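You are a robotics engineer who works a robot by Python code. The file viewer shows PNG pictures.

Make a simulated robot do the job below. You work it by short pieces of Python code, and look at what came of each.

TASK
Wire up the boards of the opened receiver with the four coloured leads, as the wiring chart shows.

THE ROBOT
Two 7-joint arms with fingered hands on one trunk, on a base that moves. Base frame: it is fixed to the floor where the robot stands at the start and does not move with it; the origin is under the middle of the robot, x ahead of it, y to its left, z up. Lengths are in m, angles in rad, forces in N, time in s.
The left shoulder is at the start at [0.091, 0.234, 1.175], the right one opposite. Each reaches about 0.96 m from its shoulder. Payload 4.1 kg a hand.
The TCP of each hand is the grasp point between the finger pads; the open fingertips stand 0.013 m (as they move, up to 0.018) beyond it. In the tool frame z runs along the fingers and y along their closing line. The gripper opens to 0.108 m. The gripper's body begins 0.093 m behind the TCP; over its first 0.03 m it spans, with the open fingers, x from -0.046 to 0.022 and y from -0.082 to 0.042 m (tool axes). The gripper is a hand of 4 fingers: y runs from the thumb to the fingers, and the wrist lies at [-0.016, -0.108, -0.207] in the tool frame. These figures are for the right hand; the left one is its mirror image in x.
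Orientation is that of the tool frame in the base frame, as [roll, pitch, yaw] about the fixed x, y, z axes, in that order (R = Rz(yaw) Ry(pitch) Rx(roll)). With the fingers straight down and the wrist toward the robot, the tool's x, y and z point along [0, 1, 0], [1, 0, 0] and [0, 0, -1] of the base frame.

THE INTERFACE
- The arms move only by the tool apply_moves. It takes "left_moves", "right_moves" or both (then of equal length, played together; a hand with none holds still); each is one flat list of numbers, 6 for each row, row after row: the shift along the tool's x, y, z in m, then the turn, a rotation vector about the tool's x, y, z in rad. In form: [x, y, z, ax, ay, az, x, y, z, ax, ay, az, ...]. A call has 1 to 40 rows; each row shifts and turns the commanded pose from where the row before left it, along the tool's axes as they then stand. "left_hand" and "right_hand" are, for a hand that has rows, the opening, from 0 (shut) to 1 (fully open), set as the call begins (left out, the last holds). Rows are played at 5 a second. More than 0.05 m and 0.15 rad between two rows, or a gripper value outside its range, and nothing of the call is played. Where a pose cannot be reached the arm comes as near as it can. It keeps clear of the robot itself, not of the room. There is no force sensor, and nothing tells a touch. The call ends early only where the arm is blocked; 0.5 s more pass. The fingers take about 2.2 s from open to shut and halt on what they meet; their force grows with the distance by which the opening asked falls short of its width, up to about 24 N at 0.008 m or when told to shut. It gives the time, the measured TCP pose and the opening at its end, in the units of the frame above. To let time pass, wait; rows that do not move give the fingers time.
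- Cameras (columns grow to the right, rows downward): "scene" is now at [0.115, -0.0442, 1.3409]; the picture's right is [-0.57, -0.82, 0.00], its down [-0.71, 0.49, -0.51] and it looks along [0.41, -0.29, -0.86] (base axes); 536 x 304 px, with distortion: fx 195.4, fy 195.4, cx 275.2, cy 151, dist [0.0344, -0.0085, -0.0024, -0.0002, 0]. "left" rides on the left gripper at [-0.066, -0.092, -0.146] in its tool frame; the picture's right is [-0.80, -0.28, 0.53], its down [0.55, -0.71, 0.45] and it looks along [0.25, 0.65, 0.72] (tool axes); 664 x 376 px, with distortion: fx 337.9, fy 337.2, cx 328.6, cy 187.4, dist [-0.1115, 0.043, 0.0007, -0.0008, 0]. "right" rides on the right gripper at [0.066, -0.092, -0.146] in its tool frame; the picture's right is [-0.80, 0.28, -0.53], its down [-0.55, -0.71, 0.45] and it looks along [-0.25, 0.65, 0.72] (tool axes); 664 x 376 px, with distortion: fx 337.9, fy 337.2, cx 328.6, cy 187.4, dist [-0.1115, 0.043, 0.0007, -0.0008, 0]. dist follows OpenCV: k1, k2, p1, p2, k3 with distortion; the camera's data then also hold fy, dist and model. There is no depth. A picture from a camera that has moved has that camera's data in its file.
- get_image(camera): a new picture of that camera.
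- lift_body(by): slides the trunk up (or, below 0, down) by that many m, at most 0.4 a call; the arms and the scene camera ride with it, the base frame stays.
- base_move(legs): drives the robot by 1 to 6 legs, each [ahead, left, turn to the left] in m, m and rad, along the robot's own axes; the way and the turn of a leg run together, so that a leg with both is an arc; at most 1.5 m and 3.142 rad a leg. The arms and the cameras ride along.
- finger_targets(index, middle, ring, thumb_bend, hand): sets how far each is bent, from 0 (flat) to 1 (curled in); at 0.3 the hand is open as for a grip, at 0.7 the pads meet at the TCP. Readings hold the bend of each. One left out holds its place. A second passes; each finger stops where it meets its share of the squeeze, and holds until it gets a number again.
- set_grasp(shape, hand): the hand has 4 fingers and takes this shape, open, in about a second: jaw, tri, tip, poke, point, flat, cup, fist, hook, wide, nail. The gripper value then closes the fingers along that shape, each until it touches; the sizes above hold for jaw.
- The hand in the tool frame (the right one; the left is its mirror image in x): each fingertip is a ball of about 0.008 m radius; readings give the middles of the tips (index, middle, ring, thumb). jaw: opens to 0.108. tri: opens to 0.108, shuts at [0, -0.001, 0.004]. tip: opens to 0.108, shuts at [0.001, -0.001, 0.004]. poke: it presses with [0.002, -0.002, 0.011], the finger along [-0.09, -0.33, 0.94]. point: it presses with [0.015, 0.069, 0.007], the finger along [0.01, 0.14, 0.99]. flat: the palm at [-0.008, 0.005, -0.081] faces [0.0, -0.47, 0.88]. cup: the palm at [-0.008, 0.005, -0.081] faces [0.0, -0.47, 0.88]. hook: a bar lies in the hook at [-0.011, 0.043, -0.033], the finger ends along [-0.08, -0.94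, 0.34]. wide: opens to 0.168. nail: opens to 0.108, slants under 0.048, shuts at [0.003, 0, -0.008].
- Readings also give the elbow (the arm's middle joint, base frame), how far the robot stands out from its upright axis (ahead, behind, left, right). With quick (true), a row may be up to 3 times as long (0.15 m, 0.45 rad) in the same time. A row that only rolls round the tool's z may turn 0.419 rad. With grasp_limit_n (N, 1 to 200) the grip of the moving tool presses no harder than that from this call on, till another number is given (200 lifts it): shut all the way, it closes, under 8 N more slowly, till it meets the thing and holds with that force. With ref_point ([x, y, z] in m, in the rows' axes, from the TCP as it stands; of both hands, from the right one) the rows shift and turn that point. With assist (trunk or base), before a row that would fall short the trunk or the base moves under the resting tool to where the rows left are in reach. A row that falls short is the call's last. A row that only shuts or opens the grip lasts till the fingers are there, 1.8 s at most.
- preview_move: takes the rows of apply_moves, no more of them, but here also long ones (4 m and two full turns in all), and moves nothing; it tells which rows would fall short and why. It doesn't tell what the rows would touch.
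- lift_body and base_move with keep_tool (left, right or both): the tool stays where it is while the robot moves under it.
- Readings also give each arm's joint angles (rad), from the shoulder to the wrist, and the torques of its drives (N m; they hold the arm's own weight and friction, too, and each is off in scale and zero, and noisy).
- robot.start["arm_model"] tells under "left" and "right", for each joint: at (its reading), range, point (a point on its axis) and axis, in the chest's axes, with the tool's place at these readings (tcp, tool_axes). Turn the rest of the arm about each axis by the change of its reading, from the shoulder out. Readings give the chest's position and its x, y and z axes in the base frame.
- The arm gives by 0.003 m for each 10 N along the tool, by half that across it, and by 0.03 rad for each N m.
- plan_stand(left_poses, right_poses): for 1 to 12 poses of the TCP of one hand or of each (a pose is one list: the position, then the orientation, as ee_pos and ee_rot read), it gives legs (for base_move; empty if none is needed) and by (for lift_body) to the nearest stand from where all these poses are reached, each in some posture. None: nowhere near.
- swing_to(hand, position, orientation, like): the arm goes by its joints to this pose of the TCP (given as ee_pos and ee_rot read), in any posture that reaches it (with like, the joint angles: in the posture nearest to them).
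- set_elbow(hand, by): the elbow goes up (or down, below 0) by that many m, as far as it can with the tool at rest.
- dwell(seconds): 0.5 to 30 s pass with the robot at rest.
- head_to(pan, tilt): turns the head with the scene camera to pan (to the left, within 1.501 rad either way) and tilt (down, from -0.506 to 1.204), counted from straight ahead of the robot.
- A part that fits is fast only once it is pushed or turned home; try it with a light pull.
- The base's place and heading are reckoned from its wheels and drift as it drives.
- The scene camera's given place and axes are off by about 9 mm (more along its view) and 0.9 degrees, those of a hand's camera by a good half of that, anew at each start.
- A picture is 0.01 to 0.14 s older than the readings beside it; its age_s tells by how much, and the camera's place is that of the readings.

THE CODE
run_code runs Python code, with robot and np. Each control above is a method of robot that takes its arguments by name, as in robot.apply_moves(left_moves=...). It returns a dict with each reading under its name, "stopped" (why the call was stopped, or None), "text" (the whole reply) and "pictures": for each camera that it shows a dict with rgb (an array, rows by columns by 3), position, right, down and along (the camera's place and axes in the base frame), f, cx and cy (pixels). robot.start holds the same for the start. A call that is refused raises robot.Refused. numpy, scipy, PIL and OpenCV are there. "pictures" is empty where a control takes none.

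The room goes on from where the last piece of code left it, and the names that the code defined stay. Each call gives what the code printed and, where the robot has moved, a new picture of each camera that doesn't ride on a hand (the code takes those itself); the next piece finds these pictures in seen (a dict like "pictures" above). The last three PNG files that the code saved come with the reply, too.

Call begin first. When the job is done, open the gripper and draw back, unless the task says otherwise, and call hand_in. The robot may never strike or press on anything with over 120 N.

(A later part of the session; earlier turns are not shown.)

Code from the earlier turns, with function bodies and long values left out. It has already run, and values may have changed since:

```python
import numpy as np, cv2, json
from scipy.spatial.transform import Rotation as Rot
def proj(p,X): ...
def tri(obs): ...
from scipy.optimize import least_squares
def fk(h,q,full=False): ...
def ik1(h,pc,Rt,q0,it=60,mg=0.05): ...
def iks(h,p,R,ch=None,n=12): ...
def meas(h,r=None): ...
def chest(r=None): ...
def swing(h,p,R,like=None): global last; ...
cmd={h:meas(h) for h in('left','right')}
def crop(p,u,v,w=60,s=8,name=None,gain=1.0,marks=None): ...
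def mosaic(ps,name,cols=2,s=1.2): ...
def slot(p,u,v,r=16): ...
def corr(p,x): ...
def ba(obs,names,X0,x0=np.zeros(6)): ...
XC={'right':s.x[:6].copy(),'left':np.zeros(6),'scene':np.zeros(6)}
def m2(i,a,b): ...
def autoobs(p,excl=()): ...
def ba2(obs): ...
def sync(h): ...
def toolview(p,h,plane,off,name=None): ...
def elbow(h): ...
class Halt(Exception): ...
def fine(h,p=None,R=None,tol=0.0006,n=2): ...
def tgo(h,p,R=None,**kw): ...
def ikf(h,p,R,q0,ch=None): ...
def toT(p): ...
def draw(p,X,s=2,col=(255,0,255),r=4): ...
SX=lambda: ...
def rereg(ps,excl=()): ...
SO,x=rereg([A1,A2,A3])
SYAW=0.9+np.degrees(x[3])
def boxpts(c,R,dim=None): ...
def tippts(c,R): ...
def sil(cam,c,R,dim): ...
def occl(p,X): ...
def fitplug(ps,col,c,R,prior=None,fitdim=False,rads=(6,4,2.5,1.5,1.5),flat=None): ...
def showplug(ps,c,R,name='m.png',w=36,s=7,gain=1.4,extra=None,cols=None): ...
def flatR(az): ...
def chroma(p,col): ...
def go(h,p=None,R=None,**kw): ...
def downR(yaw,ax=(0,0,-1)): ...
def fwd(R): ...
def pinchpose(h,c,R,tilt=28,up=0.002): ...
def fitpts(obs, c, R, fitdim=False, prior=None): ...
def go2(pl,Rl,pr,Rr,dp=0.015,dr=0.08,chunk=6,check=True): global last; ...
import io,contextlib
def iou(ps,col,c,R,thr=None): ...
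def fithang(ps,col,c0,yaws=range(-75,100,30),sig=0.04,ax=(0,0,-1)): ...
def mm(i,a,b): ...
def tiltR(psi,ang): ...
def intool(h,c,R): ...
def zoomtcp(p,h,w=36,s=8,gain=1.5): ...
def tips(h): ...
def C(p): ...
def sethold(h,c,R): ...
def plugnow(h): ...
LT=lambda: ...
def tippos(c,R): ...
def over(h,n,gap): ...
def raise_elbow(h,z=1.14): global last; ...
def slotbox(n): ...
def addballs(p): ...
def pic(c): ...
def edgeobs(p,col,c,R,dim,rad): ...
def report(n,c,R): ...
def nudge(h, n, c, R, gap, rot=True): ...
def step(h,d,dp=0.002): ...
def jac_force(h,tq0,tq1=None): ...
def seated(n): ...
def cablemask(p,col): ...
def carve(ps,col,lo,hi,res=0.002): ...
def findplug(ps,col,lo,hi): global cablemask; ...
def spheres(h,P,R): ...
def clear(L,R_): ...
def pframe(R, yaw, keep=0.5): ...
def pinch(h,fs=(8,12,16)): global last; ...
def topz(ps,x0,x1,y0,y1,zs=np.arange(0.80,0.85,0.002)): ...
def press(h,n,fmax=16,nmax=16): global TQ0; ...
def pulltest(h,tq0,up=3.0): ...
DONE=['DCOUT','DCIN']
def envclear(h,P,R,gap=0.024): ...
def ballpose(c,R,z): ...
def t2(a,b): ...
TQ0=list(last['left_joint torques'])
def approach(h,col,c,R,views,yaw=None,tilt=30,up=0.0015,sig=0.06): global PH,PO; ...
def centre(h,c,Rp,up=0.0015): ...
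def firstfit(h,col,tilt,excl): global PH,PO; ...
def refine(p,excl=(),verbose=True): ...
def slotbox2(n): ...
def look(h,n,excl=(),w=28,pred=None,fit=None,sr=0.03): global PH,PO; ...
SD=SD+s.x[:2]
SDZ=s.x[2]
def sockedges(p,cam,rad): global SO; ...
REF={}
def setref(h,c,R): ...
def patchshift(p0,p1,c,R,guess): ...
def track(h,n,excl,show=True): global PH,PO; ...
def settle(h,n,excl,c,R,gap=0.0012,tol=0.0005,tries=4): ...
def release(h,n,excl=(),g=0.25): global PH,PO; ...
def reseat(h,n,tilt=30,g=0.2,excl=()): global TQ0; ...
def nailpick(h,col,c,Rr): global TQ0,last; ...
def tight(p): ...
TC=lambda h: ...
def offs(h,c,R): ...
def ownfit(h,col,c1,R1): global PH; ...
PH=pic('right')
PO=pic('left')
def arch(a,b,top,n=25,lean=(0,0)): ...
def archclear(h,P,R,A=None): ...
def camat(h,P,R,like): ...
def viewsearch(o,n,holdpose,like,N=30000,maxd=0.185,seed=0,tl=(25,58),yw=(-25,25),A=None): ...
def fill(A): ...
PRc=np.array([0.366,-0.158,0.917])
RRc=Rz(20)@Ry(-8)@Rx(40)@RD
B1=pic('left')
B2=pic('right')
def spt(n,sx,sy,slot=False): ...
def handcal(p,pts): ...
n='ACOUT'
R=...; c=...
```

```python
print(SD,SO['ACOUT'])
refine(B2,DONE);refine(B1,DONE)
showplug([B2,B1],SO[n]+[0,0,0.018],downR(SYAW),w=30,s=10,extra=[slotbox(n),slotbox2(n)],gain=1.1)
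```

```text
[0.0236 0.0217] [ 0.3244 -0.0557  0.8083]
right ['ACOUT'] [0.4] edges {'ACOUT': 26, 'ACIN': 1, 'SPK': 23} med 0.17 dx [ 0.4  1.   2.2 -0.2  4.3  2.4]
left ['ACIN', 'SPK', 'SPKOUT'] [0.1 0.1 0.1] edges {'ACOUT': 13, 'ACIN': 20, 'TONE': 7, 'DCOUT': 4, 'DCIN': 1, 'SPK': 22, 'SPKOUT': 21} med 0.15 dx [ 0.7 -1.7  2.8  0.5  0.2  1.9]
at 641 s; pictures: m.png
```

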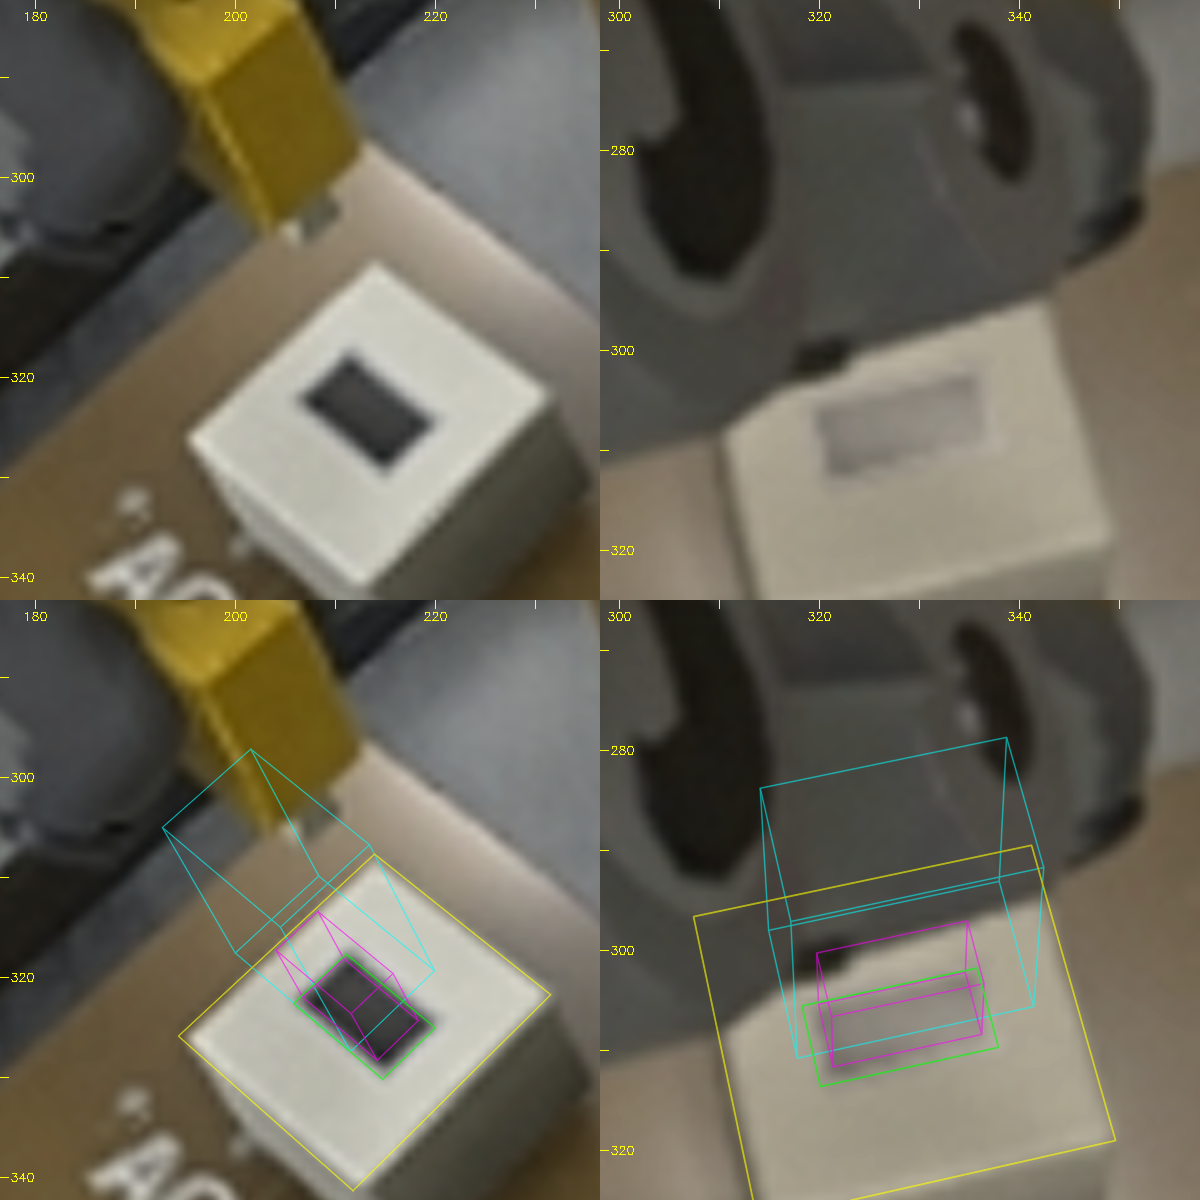

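```python
print(SDZ)
def spt(n,sx,sy,slot=False): return SO[n]+downR(SYAW)@(np.array([sx*0.0055,sy*0.0028,0]) if slot else np.array([sx*SD[0]/2,sy*SD[1]/2,-SDZ]))
handcal(PO,[(spt(n,1,-1),189.5,320.2),(spt(n,-1,-1),208.2,335.4),(spt(n,-1,1),227.2,316.5),(spt(n,-1,-1,1),209.7,323.2),(spt(n,-1,1,1),215.1,318.3),(spt(n,1,-1,1),200.6,316)])
handcal(PH,[(spt(n,1,-1),312.2,307.1),(spt(n,-1,-1),351,299.1)])
R0=plugnow('left')[1]
c,R=fitpts([(PO,(-1,-1,-1),197.2,304.7),(PO,(-1,1,-1),206,296.2),(PO,(-1,1,1),212.9,308.9),(PO,(-1,-1,1),203.9,317.2),(PO,(1,-1,-1),183.7,293.5),(PO,(1,1,-1),193.1,285.8),(PH,(1,1,-1),318.7,251.2),(PH,(-1,1,-1),345.9,245.2),(PH,(-1,-1,-1),350.5,259.4)],*plugnow('left'),prior=lambda c_,R_:Rot.from_matrix(R_@R0.T).as_rotvec()/0.04)
report(n,c,R)
def track2(h,n,show=True):
    global PO,PH
    o='left' if h=='right' else 'right';ref=REF[h]
    PO=pic(o);PH=pic(h);PO['dx']=ref['ps'][0]['dx'];PH['dx']=ref['ps'][1]['dx']
    cp_,Rp_=plugnow(h);ob=[]
    for p0,p1 in zip(ref['ps'],[PO,PH]):
        u0=proj(C(p0),ref['c'])[0];g=proj(C(p1),cp_)[0]-u0 if p1 is PO else np.zeros(2)
        d=patchshift(p0,p1,ref['c'],ref['R'],g);ob.append((C(p1),*(u0+d)))
    c,e=tri(ob);R=meas(h)[1]@ref['Rh'].T@ref['R'];sethold(h,c,R);print('ray miss',e[0],'own shift',np.round(d,1),end=' ');report(n,c,R)
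    if show:showplug([PO,PH],c,R,w=40,s=7,extra=[slotbox(n),slotbox3(n)],gain=1.4)
    return c,R
def slotbox3(n): return (slotbox2(n)[0]+[0,0,SDZ],(255,255,0))
setref('left',c,R)
nudge('left',n,c,R,0.004,rot=True);last=robot.dwell(seconds=0.5)
c,R=track2('left',n)
```

```text
-0.0008899746562069655
before [ 0.   0.1 -0.9  0.5  0.5 -0.6  0.1  0.4 -0.   0.2  0.9  0.6]
after [-0.1 -0.1 -1.   0.3  0.4 -0.8  0.   0.2 -0.1  0.   0.8  0.4] [-0.3  2.2  0.5 -3.   7.   5.5]
before [ 0.1  0.7 -0.1  0.6]
after [ 0.1  0.  -0.1 -0. ] [ 2.2 -0.5  4.  -0.   0.6  2.7]
res [-0.6  0.2  0.  -0.1 -0.   0.1  0.2  0.4  0.1  0.8  0.   0.2 -0.3 -1.2
 -0.   0.1 -0.1 -0.4] 
c [ 0.3231 -0.0584  0.8351] axis [ 0.0166  0.047  -0.9988] width [-0.0293  0.9985  0.0465] dim [0.0154 0.009  0.0188]
tip-slot mm [-1.  -1.9 10. ] rot deg [ 2.7 -1.   0.9]
left t=641.8 p [ 0.3236 -0.048   0.8387] err(mm) [-2.   1.1  2.4] rot err [-0.    -0.005  0.001] gap 0.0045 stopped None
ray miss 0.0005 own shift [0.2 0.1] tip-slot mm [-0.1  0.2  6.7] rot deg [ 0.2 -0.1 -0.2]
at 642 s; pictures: scene, m.png
```

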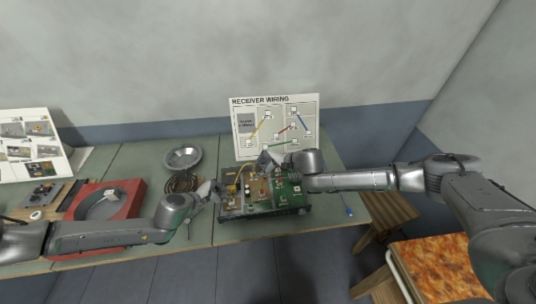

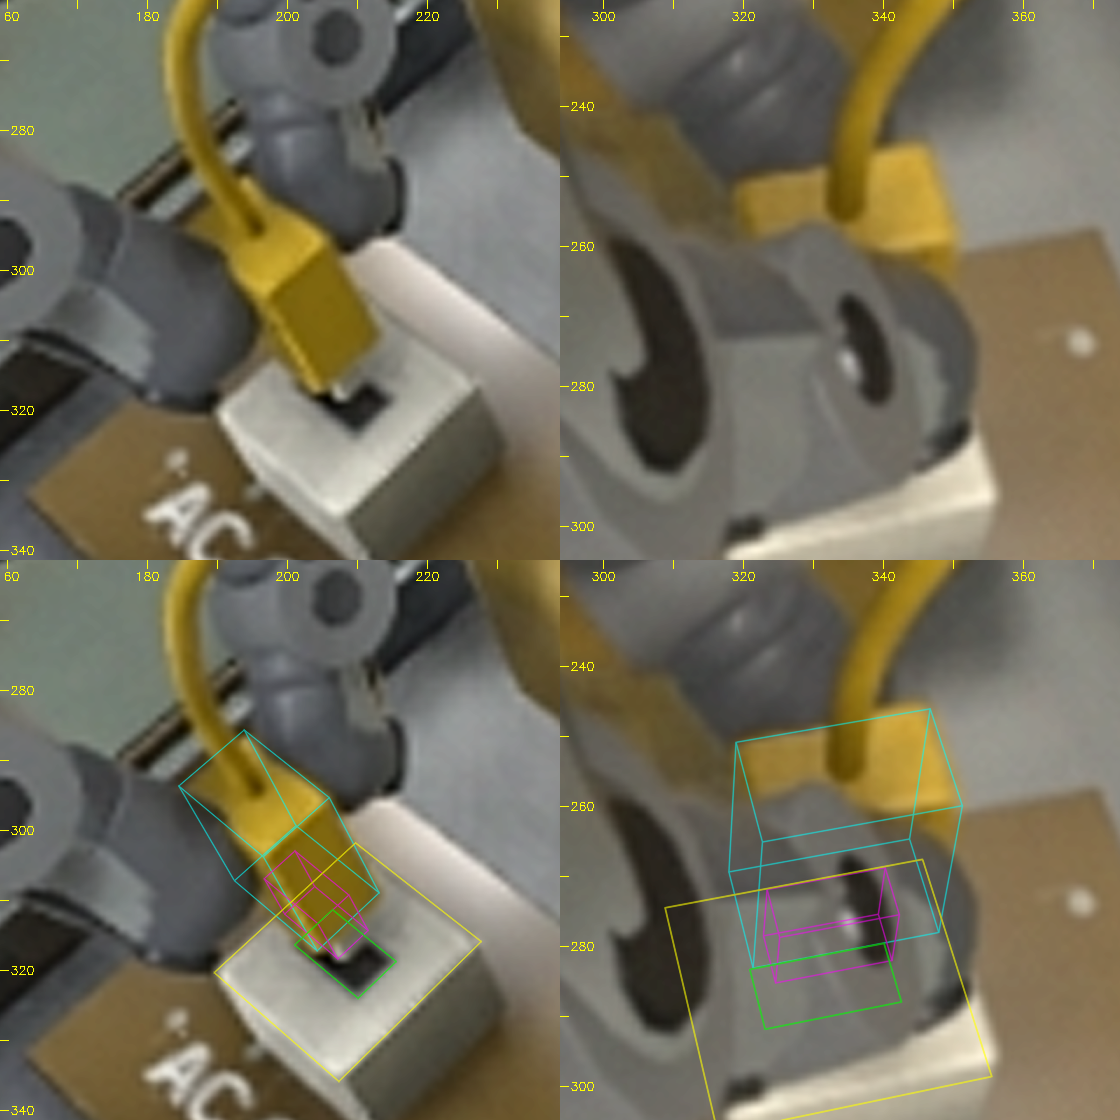

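```python
def settle2(h,n,c,R,gap=0.0012,tol=0.0005,tries=4):
    for k in range(tries):
        with contextlib.redirect_stdout(io.StringIO()):nudge(h,n,c,R,gap,rot=False)
        c,R=track2(h,n)
        if np.abs((tippos(c,R)-SO[n])[:2]).max()<tol:break
    return c,R
c,R=settle2('left',n,c,R);tips('left')
```

```text
ray miss 0.0002 own shift [0.3 0.1] tip-slot mm [-0.3  0.1 -0. ] rot deg [ 0.2 -0.1 -0.2]
left tips [-0.0014  0.0096  0.0038] [-0.0001 -0.0117  0.003 ] dist 0.0214 gap 0.0045
at 643 s; pictures: scene, m.png
```

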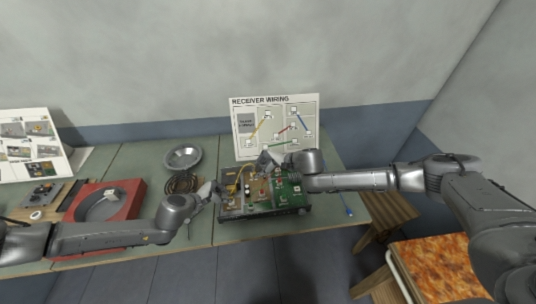

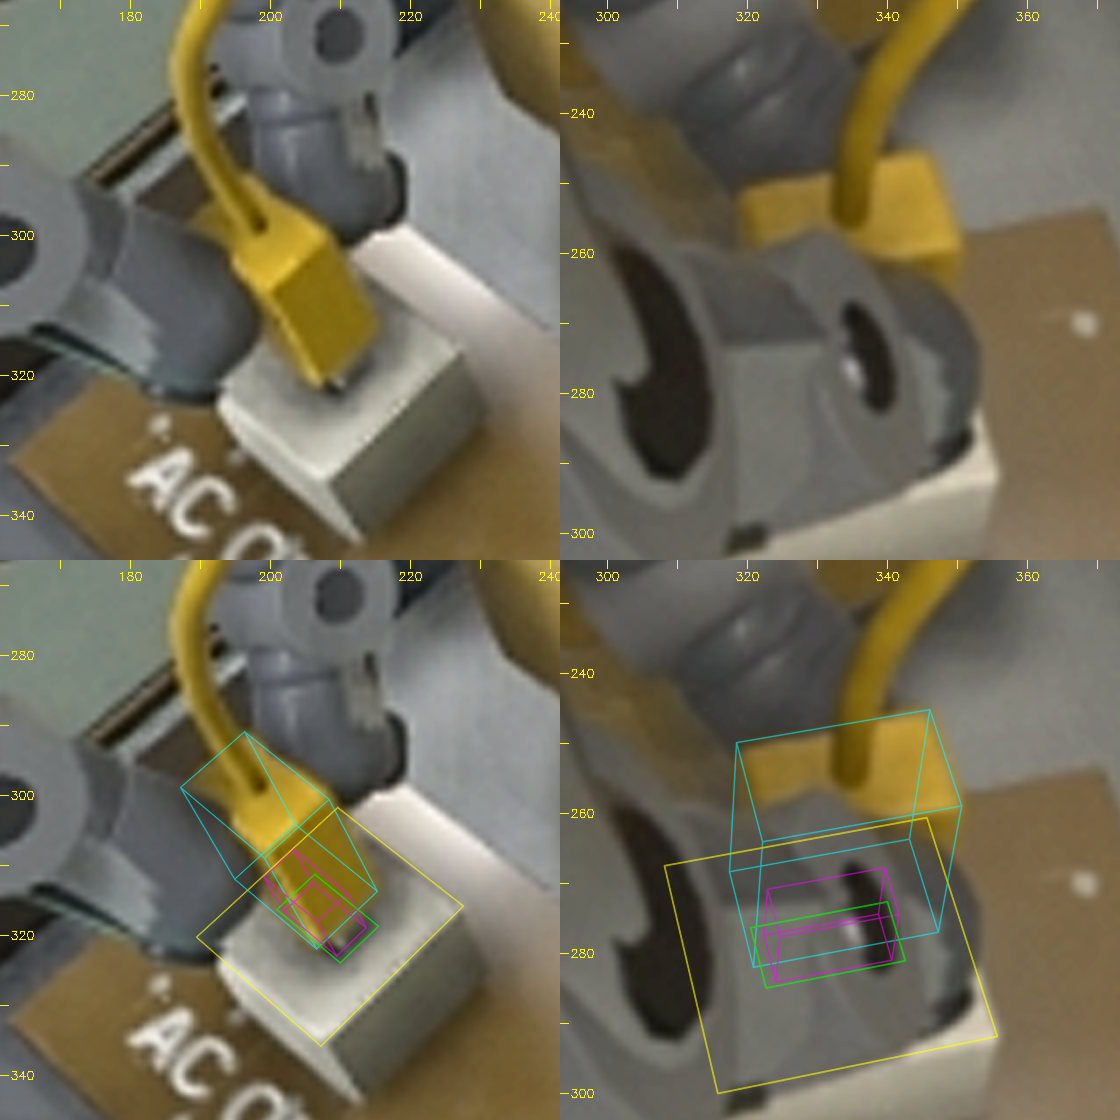

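```python
go('left',grip=0.0,grasp_limit_n=15,quiet=True);tips('left')
press('left',n,fmax=16,nmax=14);tips('left')
c,R=track2('left',n)
```

```text
left tips [-0.0014  0.0096  0.0038] [-0.0006 -0.0108  0.0029] dist 0.0204 gap 0.0052
tip [ 1.1  0.7 -1.6] lag 2.5 F [-0.8  1.6  2.8]
tip [ 1.3  0.8 -1.9] lag 3.7 F [ 1.4 -1.   3.2]
tip [ 1.4  1.8 -2. ] lag 5.1 F [1.2 0.2 5.8]
tip [ 0.8  2.6 -2. ] lag 6.6 F [1.3 0.1 7.5]
tip [ 1.   2.8 -4.2] lag 5.9 F [-0.6  1.6 11.6]
tip [ 0.9  3.2 -4.7] lag 6.9 F [-2.4  4.5 14.8]
tip [ 0.8  2.6 -4.2] lag 8.9 F [-1.2  4.  13.5]
tip [ 0.9  3.7 -6. ] lag 8.6 F [-1.9  4.5 15.1]
tip [ 1.4  3.6 -7.4] lag 8.7 F [-3.1  7.5 17.6]
left tips [-0.0011  0.0092  0.0043] [-0.0013 -0.0114  0.0029] dist 0.0206 gap 0.0059
ray miss 0.0012 own shift [-0.5 -0.6] tip-slot mm [-0.1  4.2 -4.9] rot deg [ 0.  -0.2 -0.1]
at 650 s; pictures: scene, m.png
```

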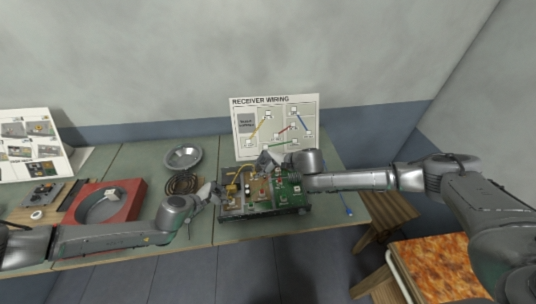

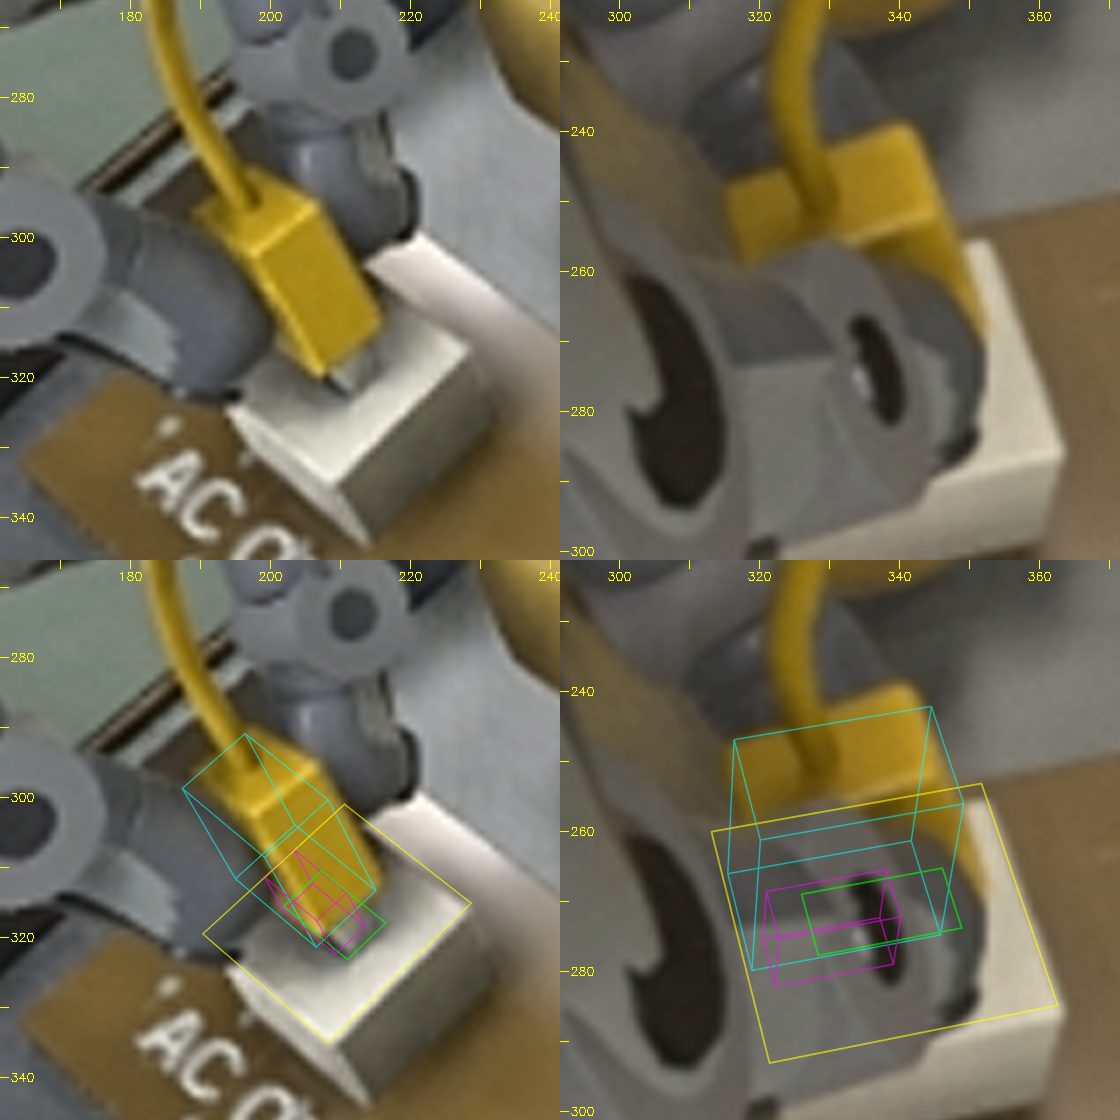

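```python
PO1,PH1=PO,PH
go('left',cmd['left'][0]+[0,0,0.0055],dp=0.003,quiet=True);print(jac_force('left',TQ0),meas('left')[0],cmd['left'][0]);tips('left')
PO=pic('right');PH=pic('left');PO['dx']=PO1['dx'];PH['dx']=PH1['dx']
mosaic([crop(PO,207,312,36,13,gain=1.2),crop(PH,337,270,40,11.7,gain=1.7)],'m.png',2,1)
```

```text
[-1.8008  4.8858  7.5245] [ 0.3242 -0.0465  0.8276] [ 0.3257 -0.0494  0.8228]
left tips [-0.0011  0.0092  0.0043] [-0.0013 -0.0114  0.0029] dist 0.0206 gap 0.0059
at 651 s; pictures: scene, m.png
```

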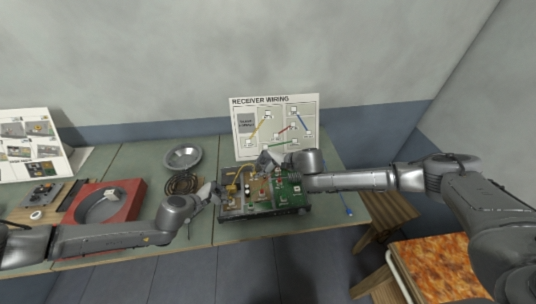

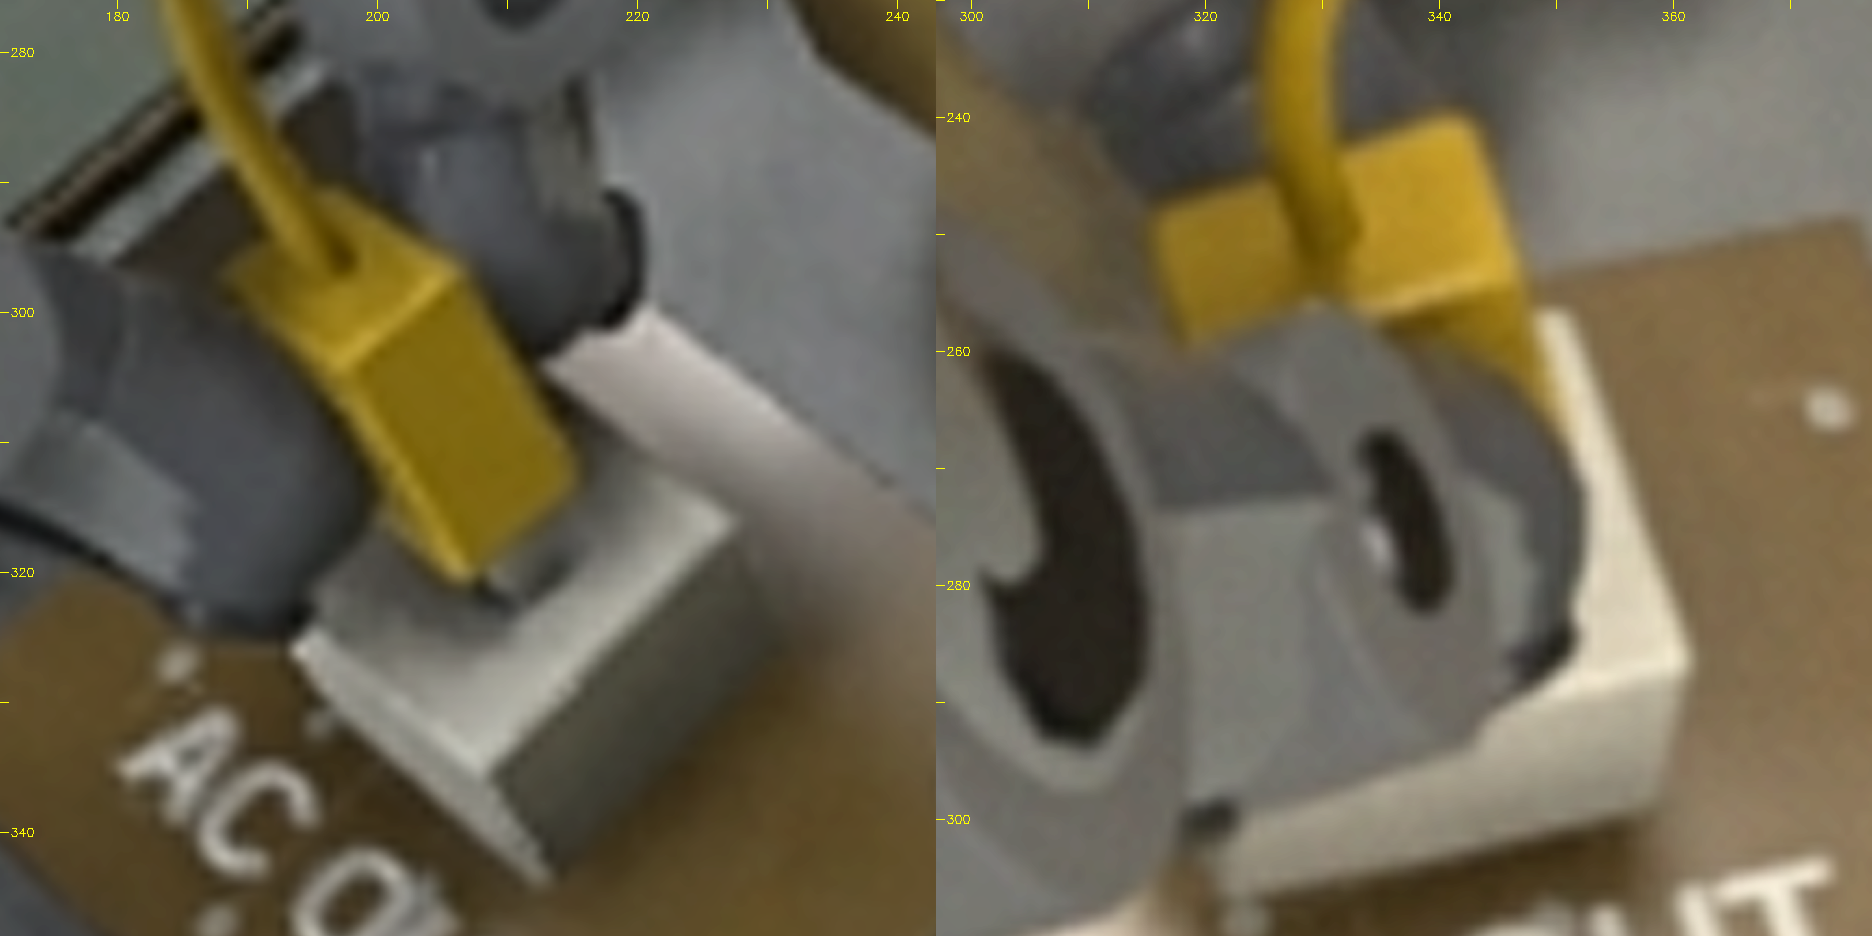

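```python
handcal(PO,[(spt(n,-1,-1),208.5,335.6),(spt(n,-1,1),227.8,316.0),(spt(n,-1,-1,1),210.0,323.3),(spt(n,-1,1,1),215.2,318.7)])
handcal(PH,[(spt(n,-1,1),351.2,256.3),(spt(n,-1,-1),361.9,286.8)])
c,R=fitpts([(PO,(-1,-1,-1),197.4,304.6),(PO,(-1,1,-1),206.5,296.9),(PO,(-1,1,1),215.8,312.5),(PO,(-1,-1,1),206.5,321.2),(PO,(1,-1,-1),187.8,296.9),(PO,(1,1,-1),196.4,290.2),(PH,(1,1,-1),314.9,247.9),(PH,(-1,1,-1),342.9,239.4),(PH,(-1,-1,-1),347.1,253.5)],*plugnow('left'))
report(n,c,R);print(offs('left',c,R))
print((tippts(c,R)[0] if isinstance(tippts(c,R),tuple) else tippts(c,R)-SO[n])*1000)
showplug([PO,PH],c,R,w=36,s=8,extra=[slotbox(n),slotbox3(n)])
```

```text
before [-2.  -1.  -0.8 -1.4 -1.  -1.  -0.9 -1.5]
after [-0.8  0.2  0.3 -0.2  0.2  0.2  0.3 -0.3] [-0.7  1.5  0.  -1.8  6.3  7.1]
before [-2.7 -0.7 -3.   0.3]
after [ 0.1 -0.5 -0.1  0.5] [ 0.9 -0.6  3.4  0.8 -1.3  3.8]
res [-0.2  0.1  0.1  0.  -0.1  0.5  0.3 -0.3 -0.5  0.5  0.1 -0.3  0.2 -0.3
 -0.2  0.3 -0.2 -0.3] 
c [ 0.325  -0.0529  0.823 ] axis [-0.0406 -0.2102 -0.9768] width [-0.0007  0.9776 -0.2104] dim [0.0154 0.009  0.0188]
tip-slot mm [-0.1 -0.8 -1.8] rot deg [-12.2   2.2  -1. ]
[ 2.7085 -1.6449 -2.4974]
[[-2.0277 -4.0604  6.6997]
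 [-2.3324 -5.6372 -0.6264]
 [ 2.4685 -4.0957  6.5203]
 [ 2.1639 -5.6725 -0.8057]
 [-2.0348  5.7158  4.5958]
 [-2.3395  4.139  -2.7302]
 [ 2.4615  5.6805  4.4165]
 [ 2.1568  4.1037 -2.9096]]
at 651 s; pictures: m.png
```

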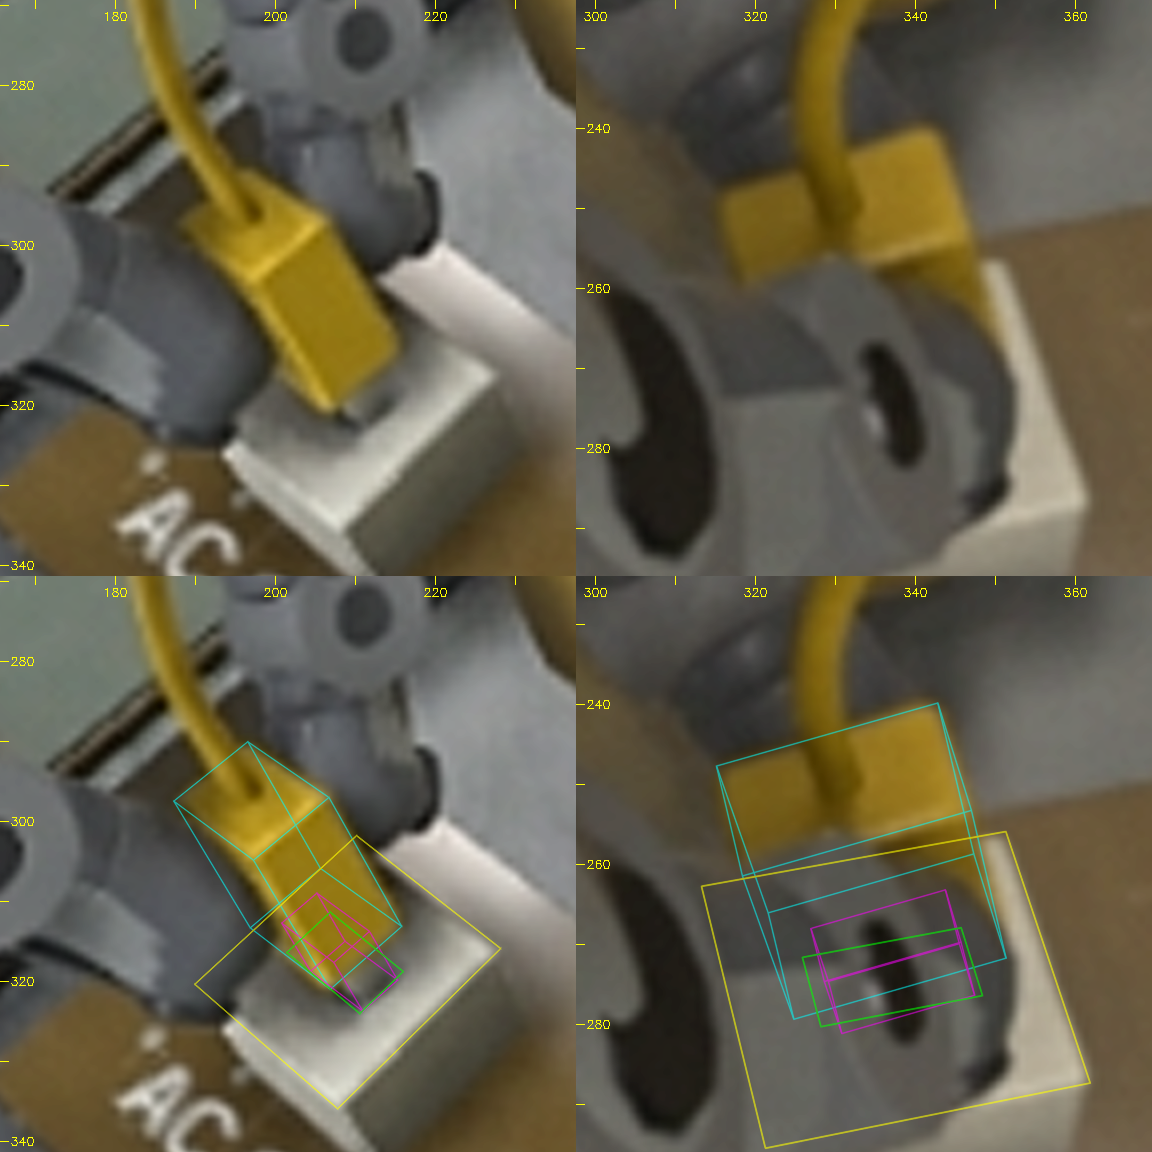

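```python
setref('left',c,R)
go('left',meas('left')[0]+[0,0,0.007],dp=0.003,quiet=True);tips('left')
sync('left')
go('left',*over('left',n,0.005),dp=0.003,dr=0.04);last=robot.dwell(seconds=0.5);tips('left')
PO1,PH1=PO,PH
PO=pic('right');PH=pic('left');PO['dx']=PO1['dx'];PH['dx']=PH1['dx']
report(n,*plugnow('left'))
mosaic([crop(PO,207,312,36,13,gain=1.2),crop(PH,337,275,40,11.7,gain=1.7)],'m.png',2,1)
```

```text
left tips [-0.0011  0.0092  0.0043] [-0.0013 -0.0114  0.0029] dist 0.0206 gap 0.0057
left t=654.4 p [ 0.3234 -0.0527  0.8367] err(mm) [ 0.1 -2.4  0.7] rot err [ 0.002  0.002 -0.003] gap 0.0057 stopped None
left tips [-0.0011  0.0092  0.0043] [-0.0013 -0.0114  0.0029] dist 0.0206 gap 0.0057
tip-slot mm [ 0.4 -1.9  5.6] rot deg [ 0.1  0.1 -0.2]
at 655 s; pictures: scene, m.png
```

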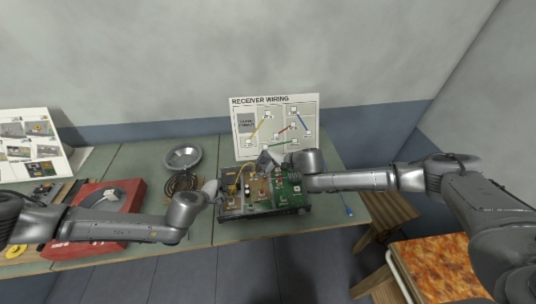

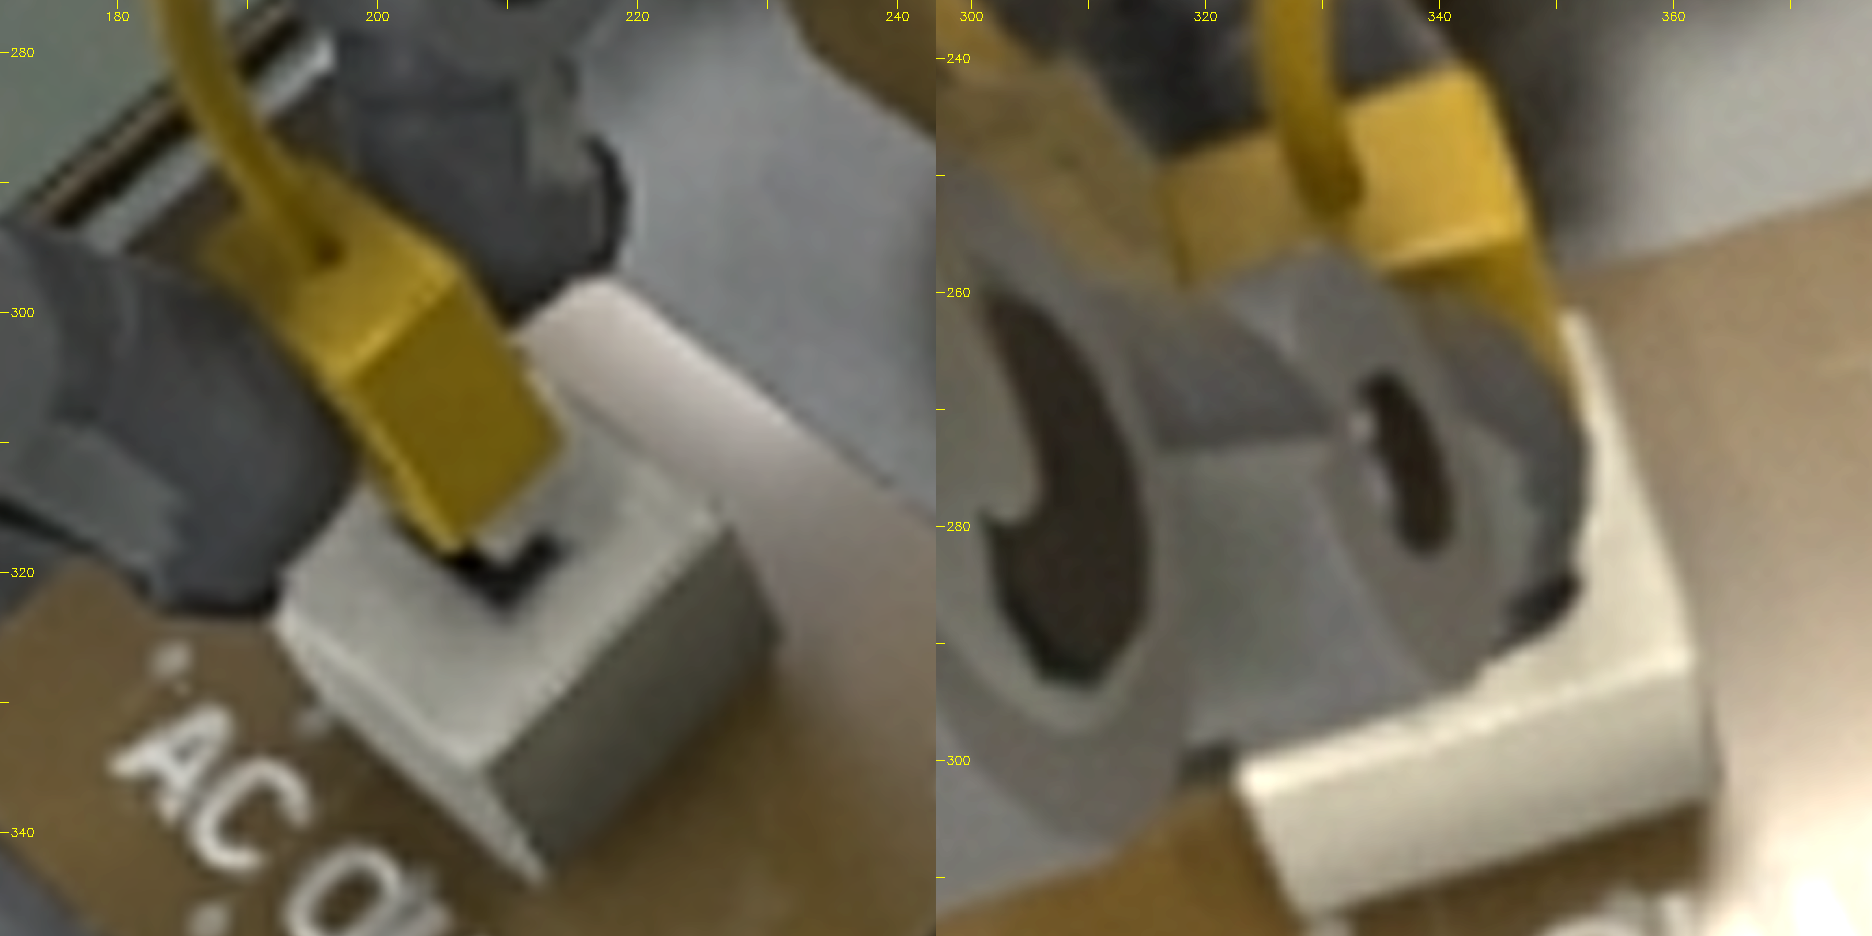

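```python
handcal(PO,[(spt(n,-1,-1),208.2,335.4),(spt(n,-1,1),227.0,316.3),(spt(n,-1,-1,1),209.7,323.2),(spt(n,-1,1,1),215.0,318.3),(spt(n,1,-1,1),200.6,316)])
handcal(PH,[(spt(n,1,-1),322.1,301),(spt(n,-1,1),352,261.7),(spt(n,-1,-1),362.3,291)])
R0=plugnow('left')[1]
c,R=fitpts([(PO,(-1,-1,-1),197.9,305.6),(PO,(-1,1,-1),206.6,296.9),(PO,(-1,1,1),214.3,309.8),(PO,(-1,-1,1),205.6,318.8),(PO,(1,-1,-1),186.4,295.2),(PO,(1,1,-1),195.2,288.1),(PH,(1,1,-1),315.7,249.7),(PH,(-1,1,-1),343.2,240.6),(PH,(-1,-1,-1),347.6,254.5)],*plugnow('left'),prior=lambda c_,R_:Rot.from_matrix(R_@R0.T).as_rotvec()/0.05)
report(n,c,R);print(offs('left',c,R));setref('left',c,R)
showplug([PO,PH],c,R,w=36,s=8,extra=[slotbox(n),slotbox3(n)])
```

```text
before [-1.1  0.2  0.5 -0.8 -0.1  0.  -0.2 -0.1  0.6  0.3]
after [-1.   0.2  0.5 -0.7 -0.1  0.1 -0.1 -0.   0.7  0.4] [-0.8  1.3 -0.4 -2.   7.   7.3]
before [ 2.5  3.1  2.1 -0.1  1.9  1.5]
after [ 0.4  1.2  0.1 -1.2 -0.5 -0.1] [ 1.7 -0.1  1.4  1.1 -0.8 -0.7]
res [-0.1  0.4  0.5  0.4  0.2  0.8  0.2  0.2 -0.8  0.7 -0.3 -0.4 -0.2 -1.3
 -0.2  0.  -0.4 -0.3] 
c [ 0.3242 -0.0567  0.83  ] axis [ 0.0176  0.0032 -0.9998] width [-0.0152  0.9999  0.003 ] dim [0.0154 0.009  0.0188]
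tip-slot mm [ 0.1 -0.9  4.8] rot deg [ 0.2 -1.   0.1]
[ 1.7634 -0.9072 -3.3207]
at 655 s; pictures: m.png
```

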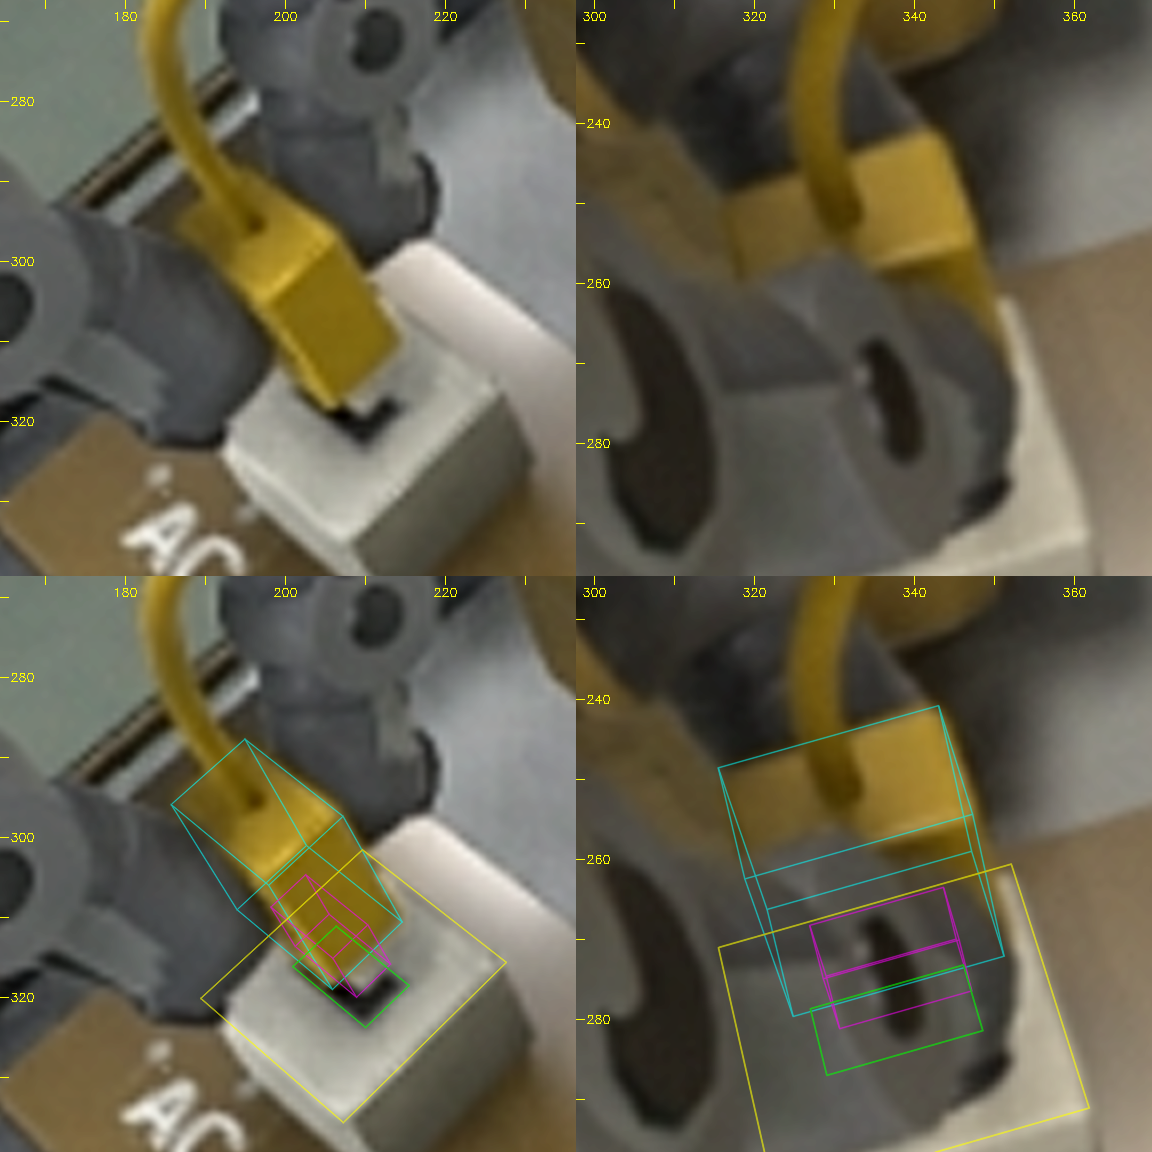

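```python
def press2(h,n,fmax=16,nmax=22,aim=(0,0),dz=0.0012,zstop=None,new=True,gain=0.7):
    global TQ0
    if new:TQ0=list(last[h+'_joint torques'])
    for k in range(nmax):
        d=tippos(*plugnow(h))-SO[n];e=d[:2]-aim
        down=dz if (np.abs(e).max()<0.0007 or d[2]>0.003 or d[2]<-0.0015) else 0.0
        go(h,cmd[h][0]-np.r_[np.clip(gain*e,-0.001,0.001),down],quiet=True);F=jac_force(h,TQ0);d=(tippos(*plugnow(h))-SO[n])*1000
        print('tip',np.round(d,1),'lag',np.round((meas(h)[0]-cmd[h][0])*1000,1),'F',np.round(F,1))
        if F[2]>fmax or (zstop is not None and d[2]<zstop):break
press2('left',n,fmax=7,aim=(0,0.0003),zstop=-4);tips('left')
c,R=track2('left',n)
```

```text
tip [0.3 0.  3.2] lag [ 0.7 -1.8  0.2] F [-1.5  1.6  1.3]
tip [ 0.2 -0.1  3.3] lag [ 0.9 -2.1  1.5] F [ 0.4  0.3 -0.6]
tip [-1.1  1.6  1.2] lag [-0.3 -0.7  0.6] F [-1.7  1.6  0.8]
tip [-0.9 -1.   0.3] lag [-0.9 -2.4 -0.3] F [ 0.5  0.4 -0.3]
tip [1.3 0.3 1.3] lag [ 0.7 -2.1  0.7] F [-1.2  1.6  2.6]
tip [2.1 1.  1.7] lag [ 2.4 -1.3  1.1] F [ 0.   0.5 -0.5]
tip [ 0.2 -0.8  1.5] lag [ 1.6 -2.6  0.9] F [-0.4  1.1 -0.4]
tip [-1.2  0.9  0.8] lag [ 0.3 -1.6  0.2] F [-2.5  2.6  2.2]
tip [0.9 0.3 0.5] lag [ 1.5 -1.8 -0.1] F [ 0.2  0.6 -1. ]
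tip [0.9 0.3 0.5] lag [ 2.1 -1.9 -0.1] F [ 1.3 -0.1 -1. ]
tip [-1.3  0.  -0.4] lag [ 0.6 -2.1 -1. ] F [-0.3  0.8  0.1]
tip [0.2 0.5 1.3] lag [ 1.2 -1.8  0.7] F [-0.2  1.1 -0.6]
tip [0.5 0.6 1.1] lag [ 1.6 -1.6  1.7] F [ 0.2  1.4 -0.3]
tip [ 0.1 -0.8 -0.8] lag [ 1.5 -2.8  1. ] F [-1.3  2.1  2.6]
tip [-1.4 -0.2 -0.9] lag [ 0.1 -2.9  0.9] F [1.3 0.7 1.2]
tip [-1.3  1.4 -1.4] lag [-0.7 -1.7  0.4] F [-2.8  2.4  3.3]
tip [ 0.8 -1.2 -1.9] lag [ 0.5 -3.5 -0.1] F [-1.8  1.6  0.9]
tip [ 1.1  0.9 -1.2] lag [ 1.3 -2.4  1.8] F [-1.5  0.3  1.9]
tip [ 0.8  0.5 -1.5] lag [ 1.8 -2.4  1.5] F [-1.6  1.9  3. ]
tip [-0.9  0.4 -1.6] lag [ 0.7 -2.4  1.4] F [-1.1  2.6  4.9]
tip [-0.8  0.6 -1.9] lag [ 0.2 -2.1  2.3] F [-2.   3.1  7.8]
left tips [-0.0008  0.0083  0.004 ] [-0.0013 -0.0114  0.0029] dist 0.0197 gap 0.005
ray miss 0.0001 own shift [-0.5 -1.1] tip-slot mm [ 0.3  1.2 -2.4] rot deg [ 0.2 -1.1 -0. ]
at 670 s; pictures: scene, m.png
```

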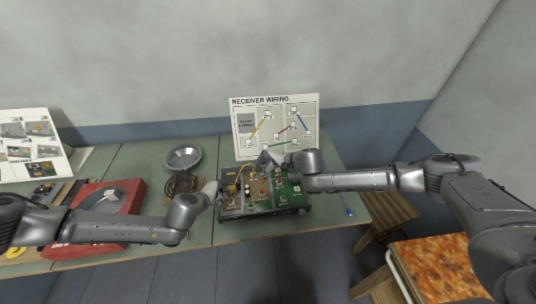

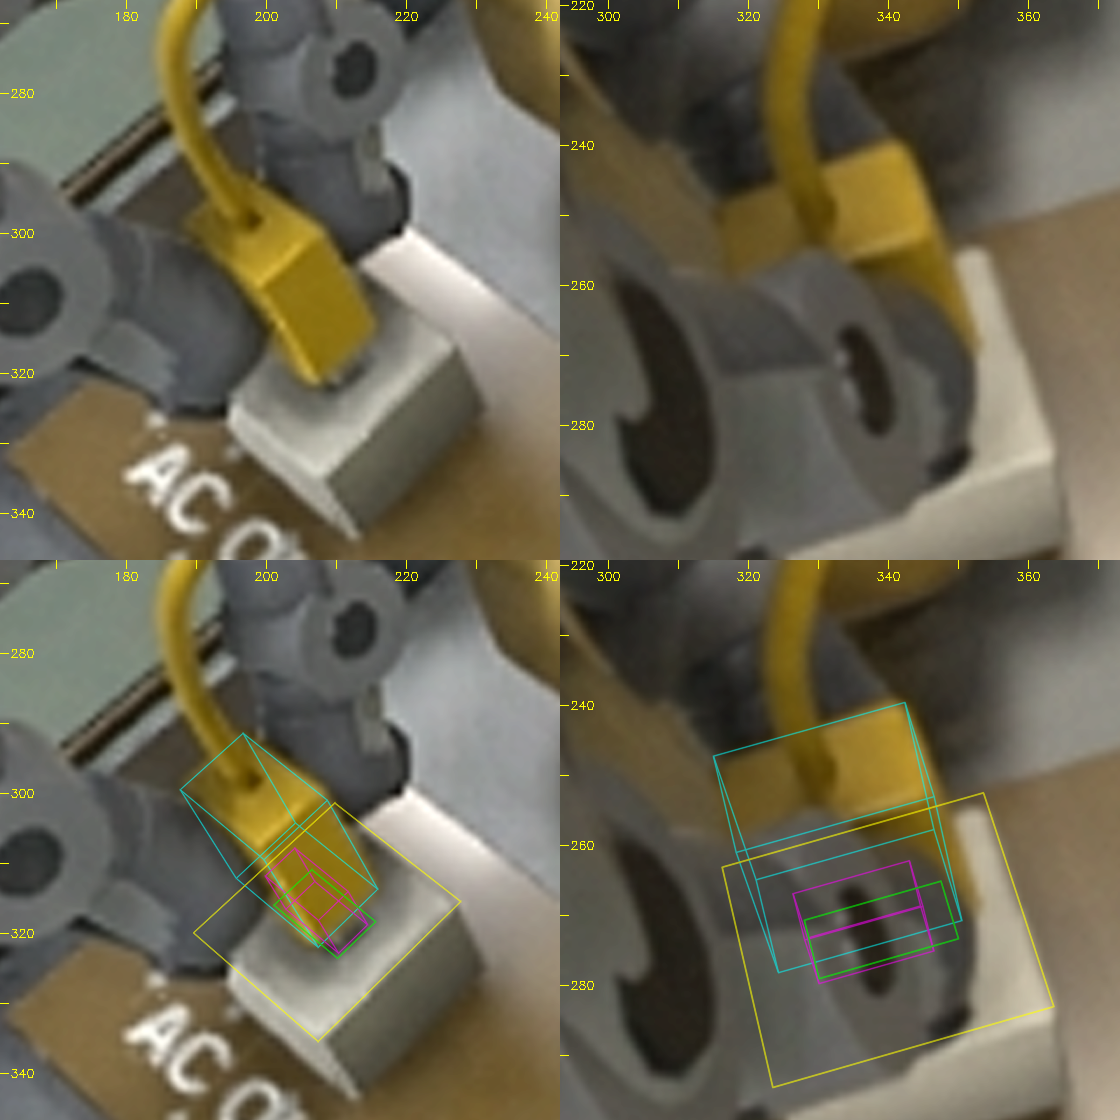

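```python
mosaic([crop(PO,207,312,36,13,gain=1.2),crop(PH,337,270,40,11.7,gain=1.7)],'m.png',2,1)
print(meas('left'),cmd['left'])
```

```text
(array([ 0.3229, -0.0508,  0.8299]), array([[-0.0273,  0.9953,  0.0929],
       [ 0.909 ,  0.0634, -0.412 ],
       [-0.416 ,  0.0732, -0.9064]])) (array([ 0.3228, -0.0487,  0.8276]), array([[-0.0312,  0.995 ,  0.0949],
       [ 0.9074,  0.068 , -0.4147],
       [-0.4191,  0.0732, -0.905 ]]))
at 670 s; pictures: m.png
```

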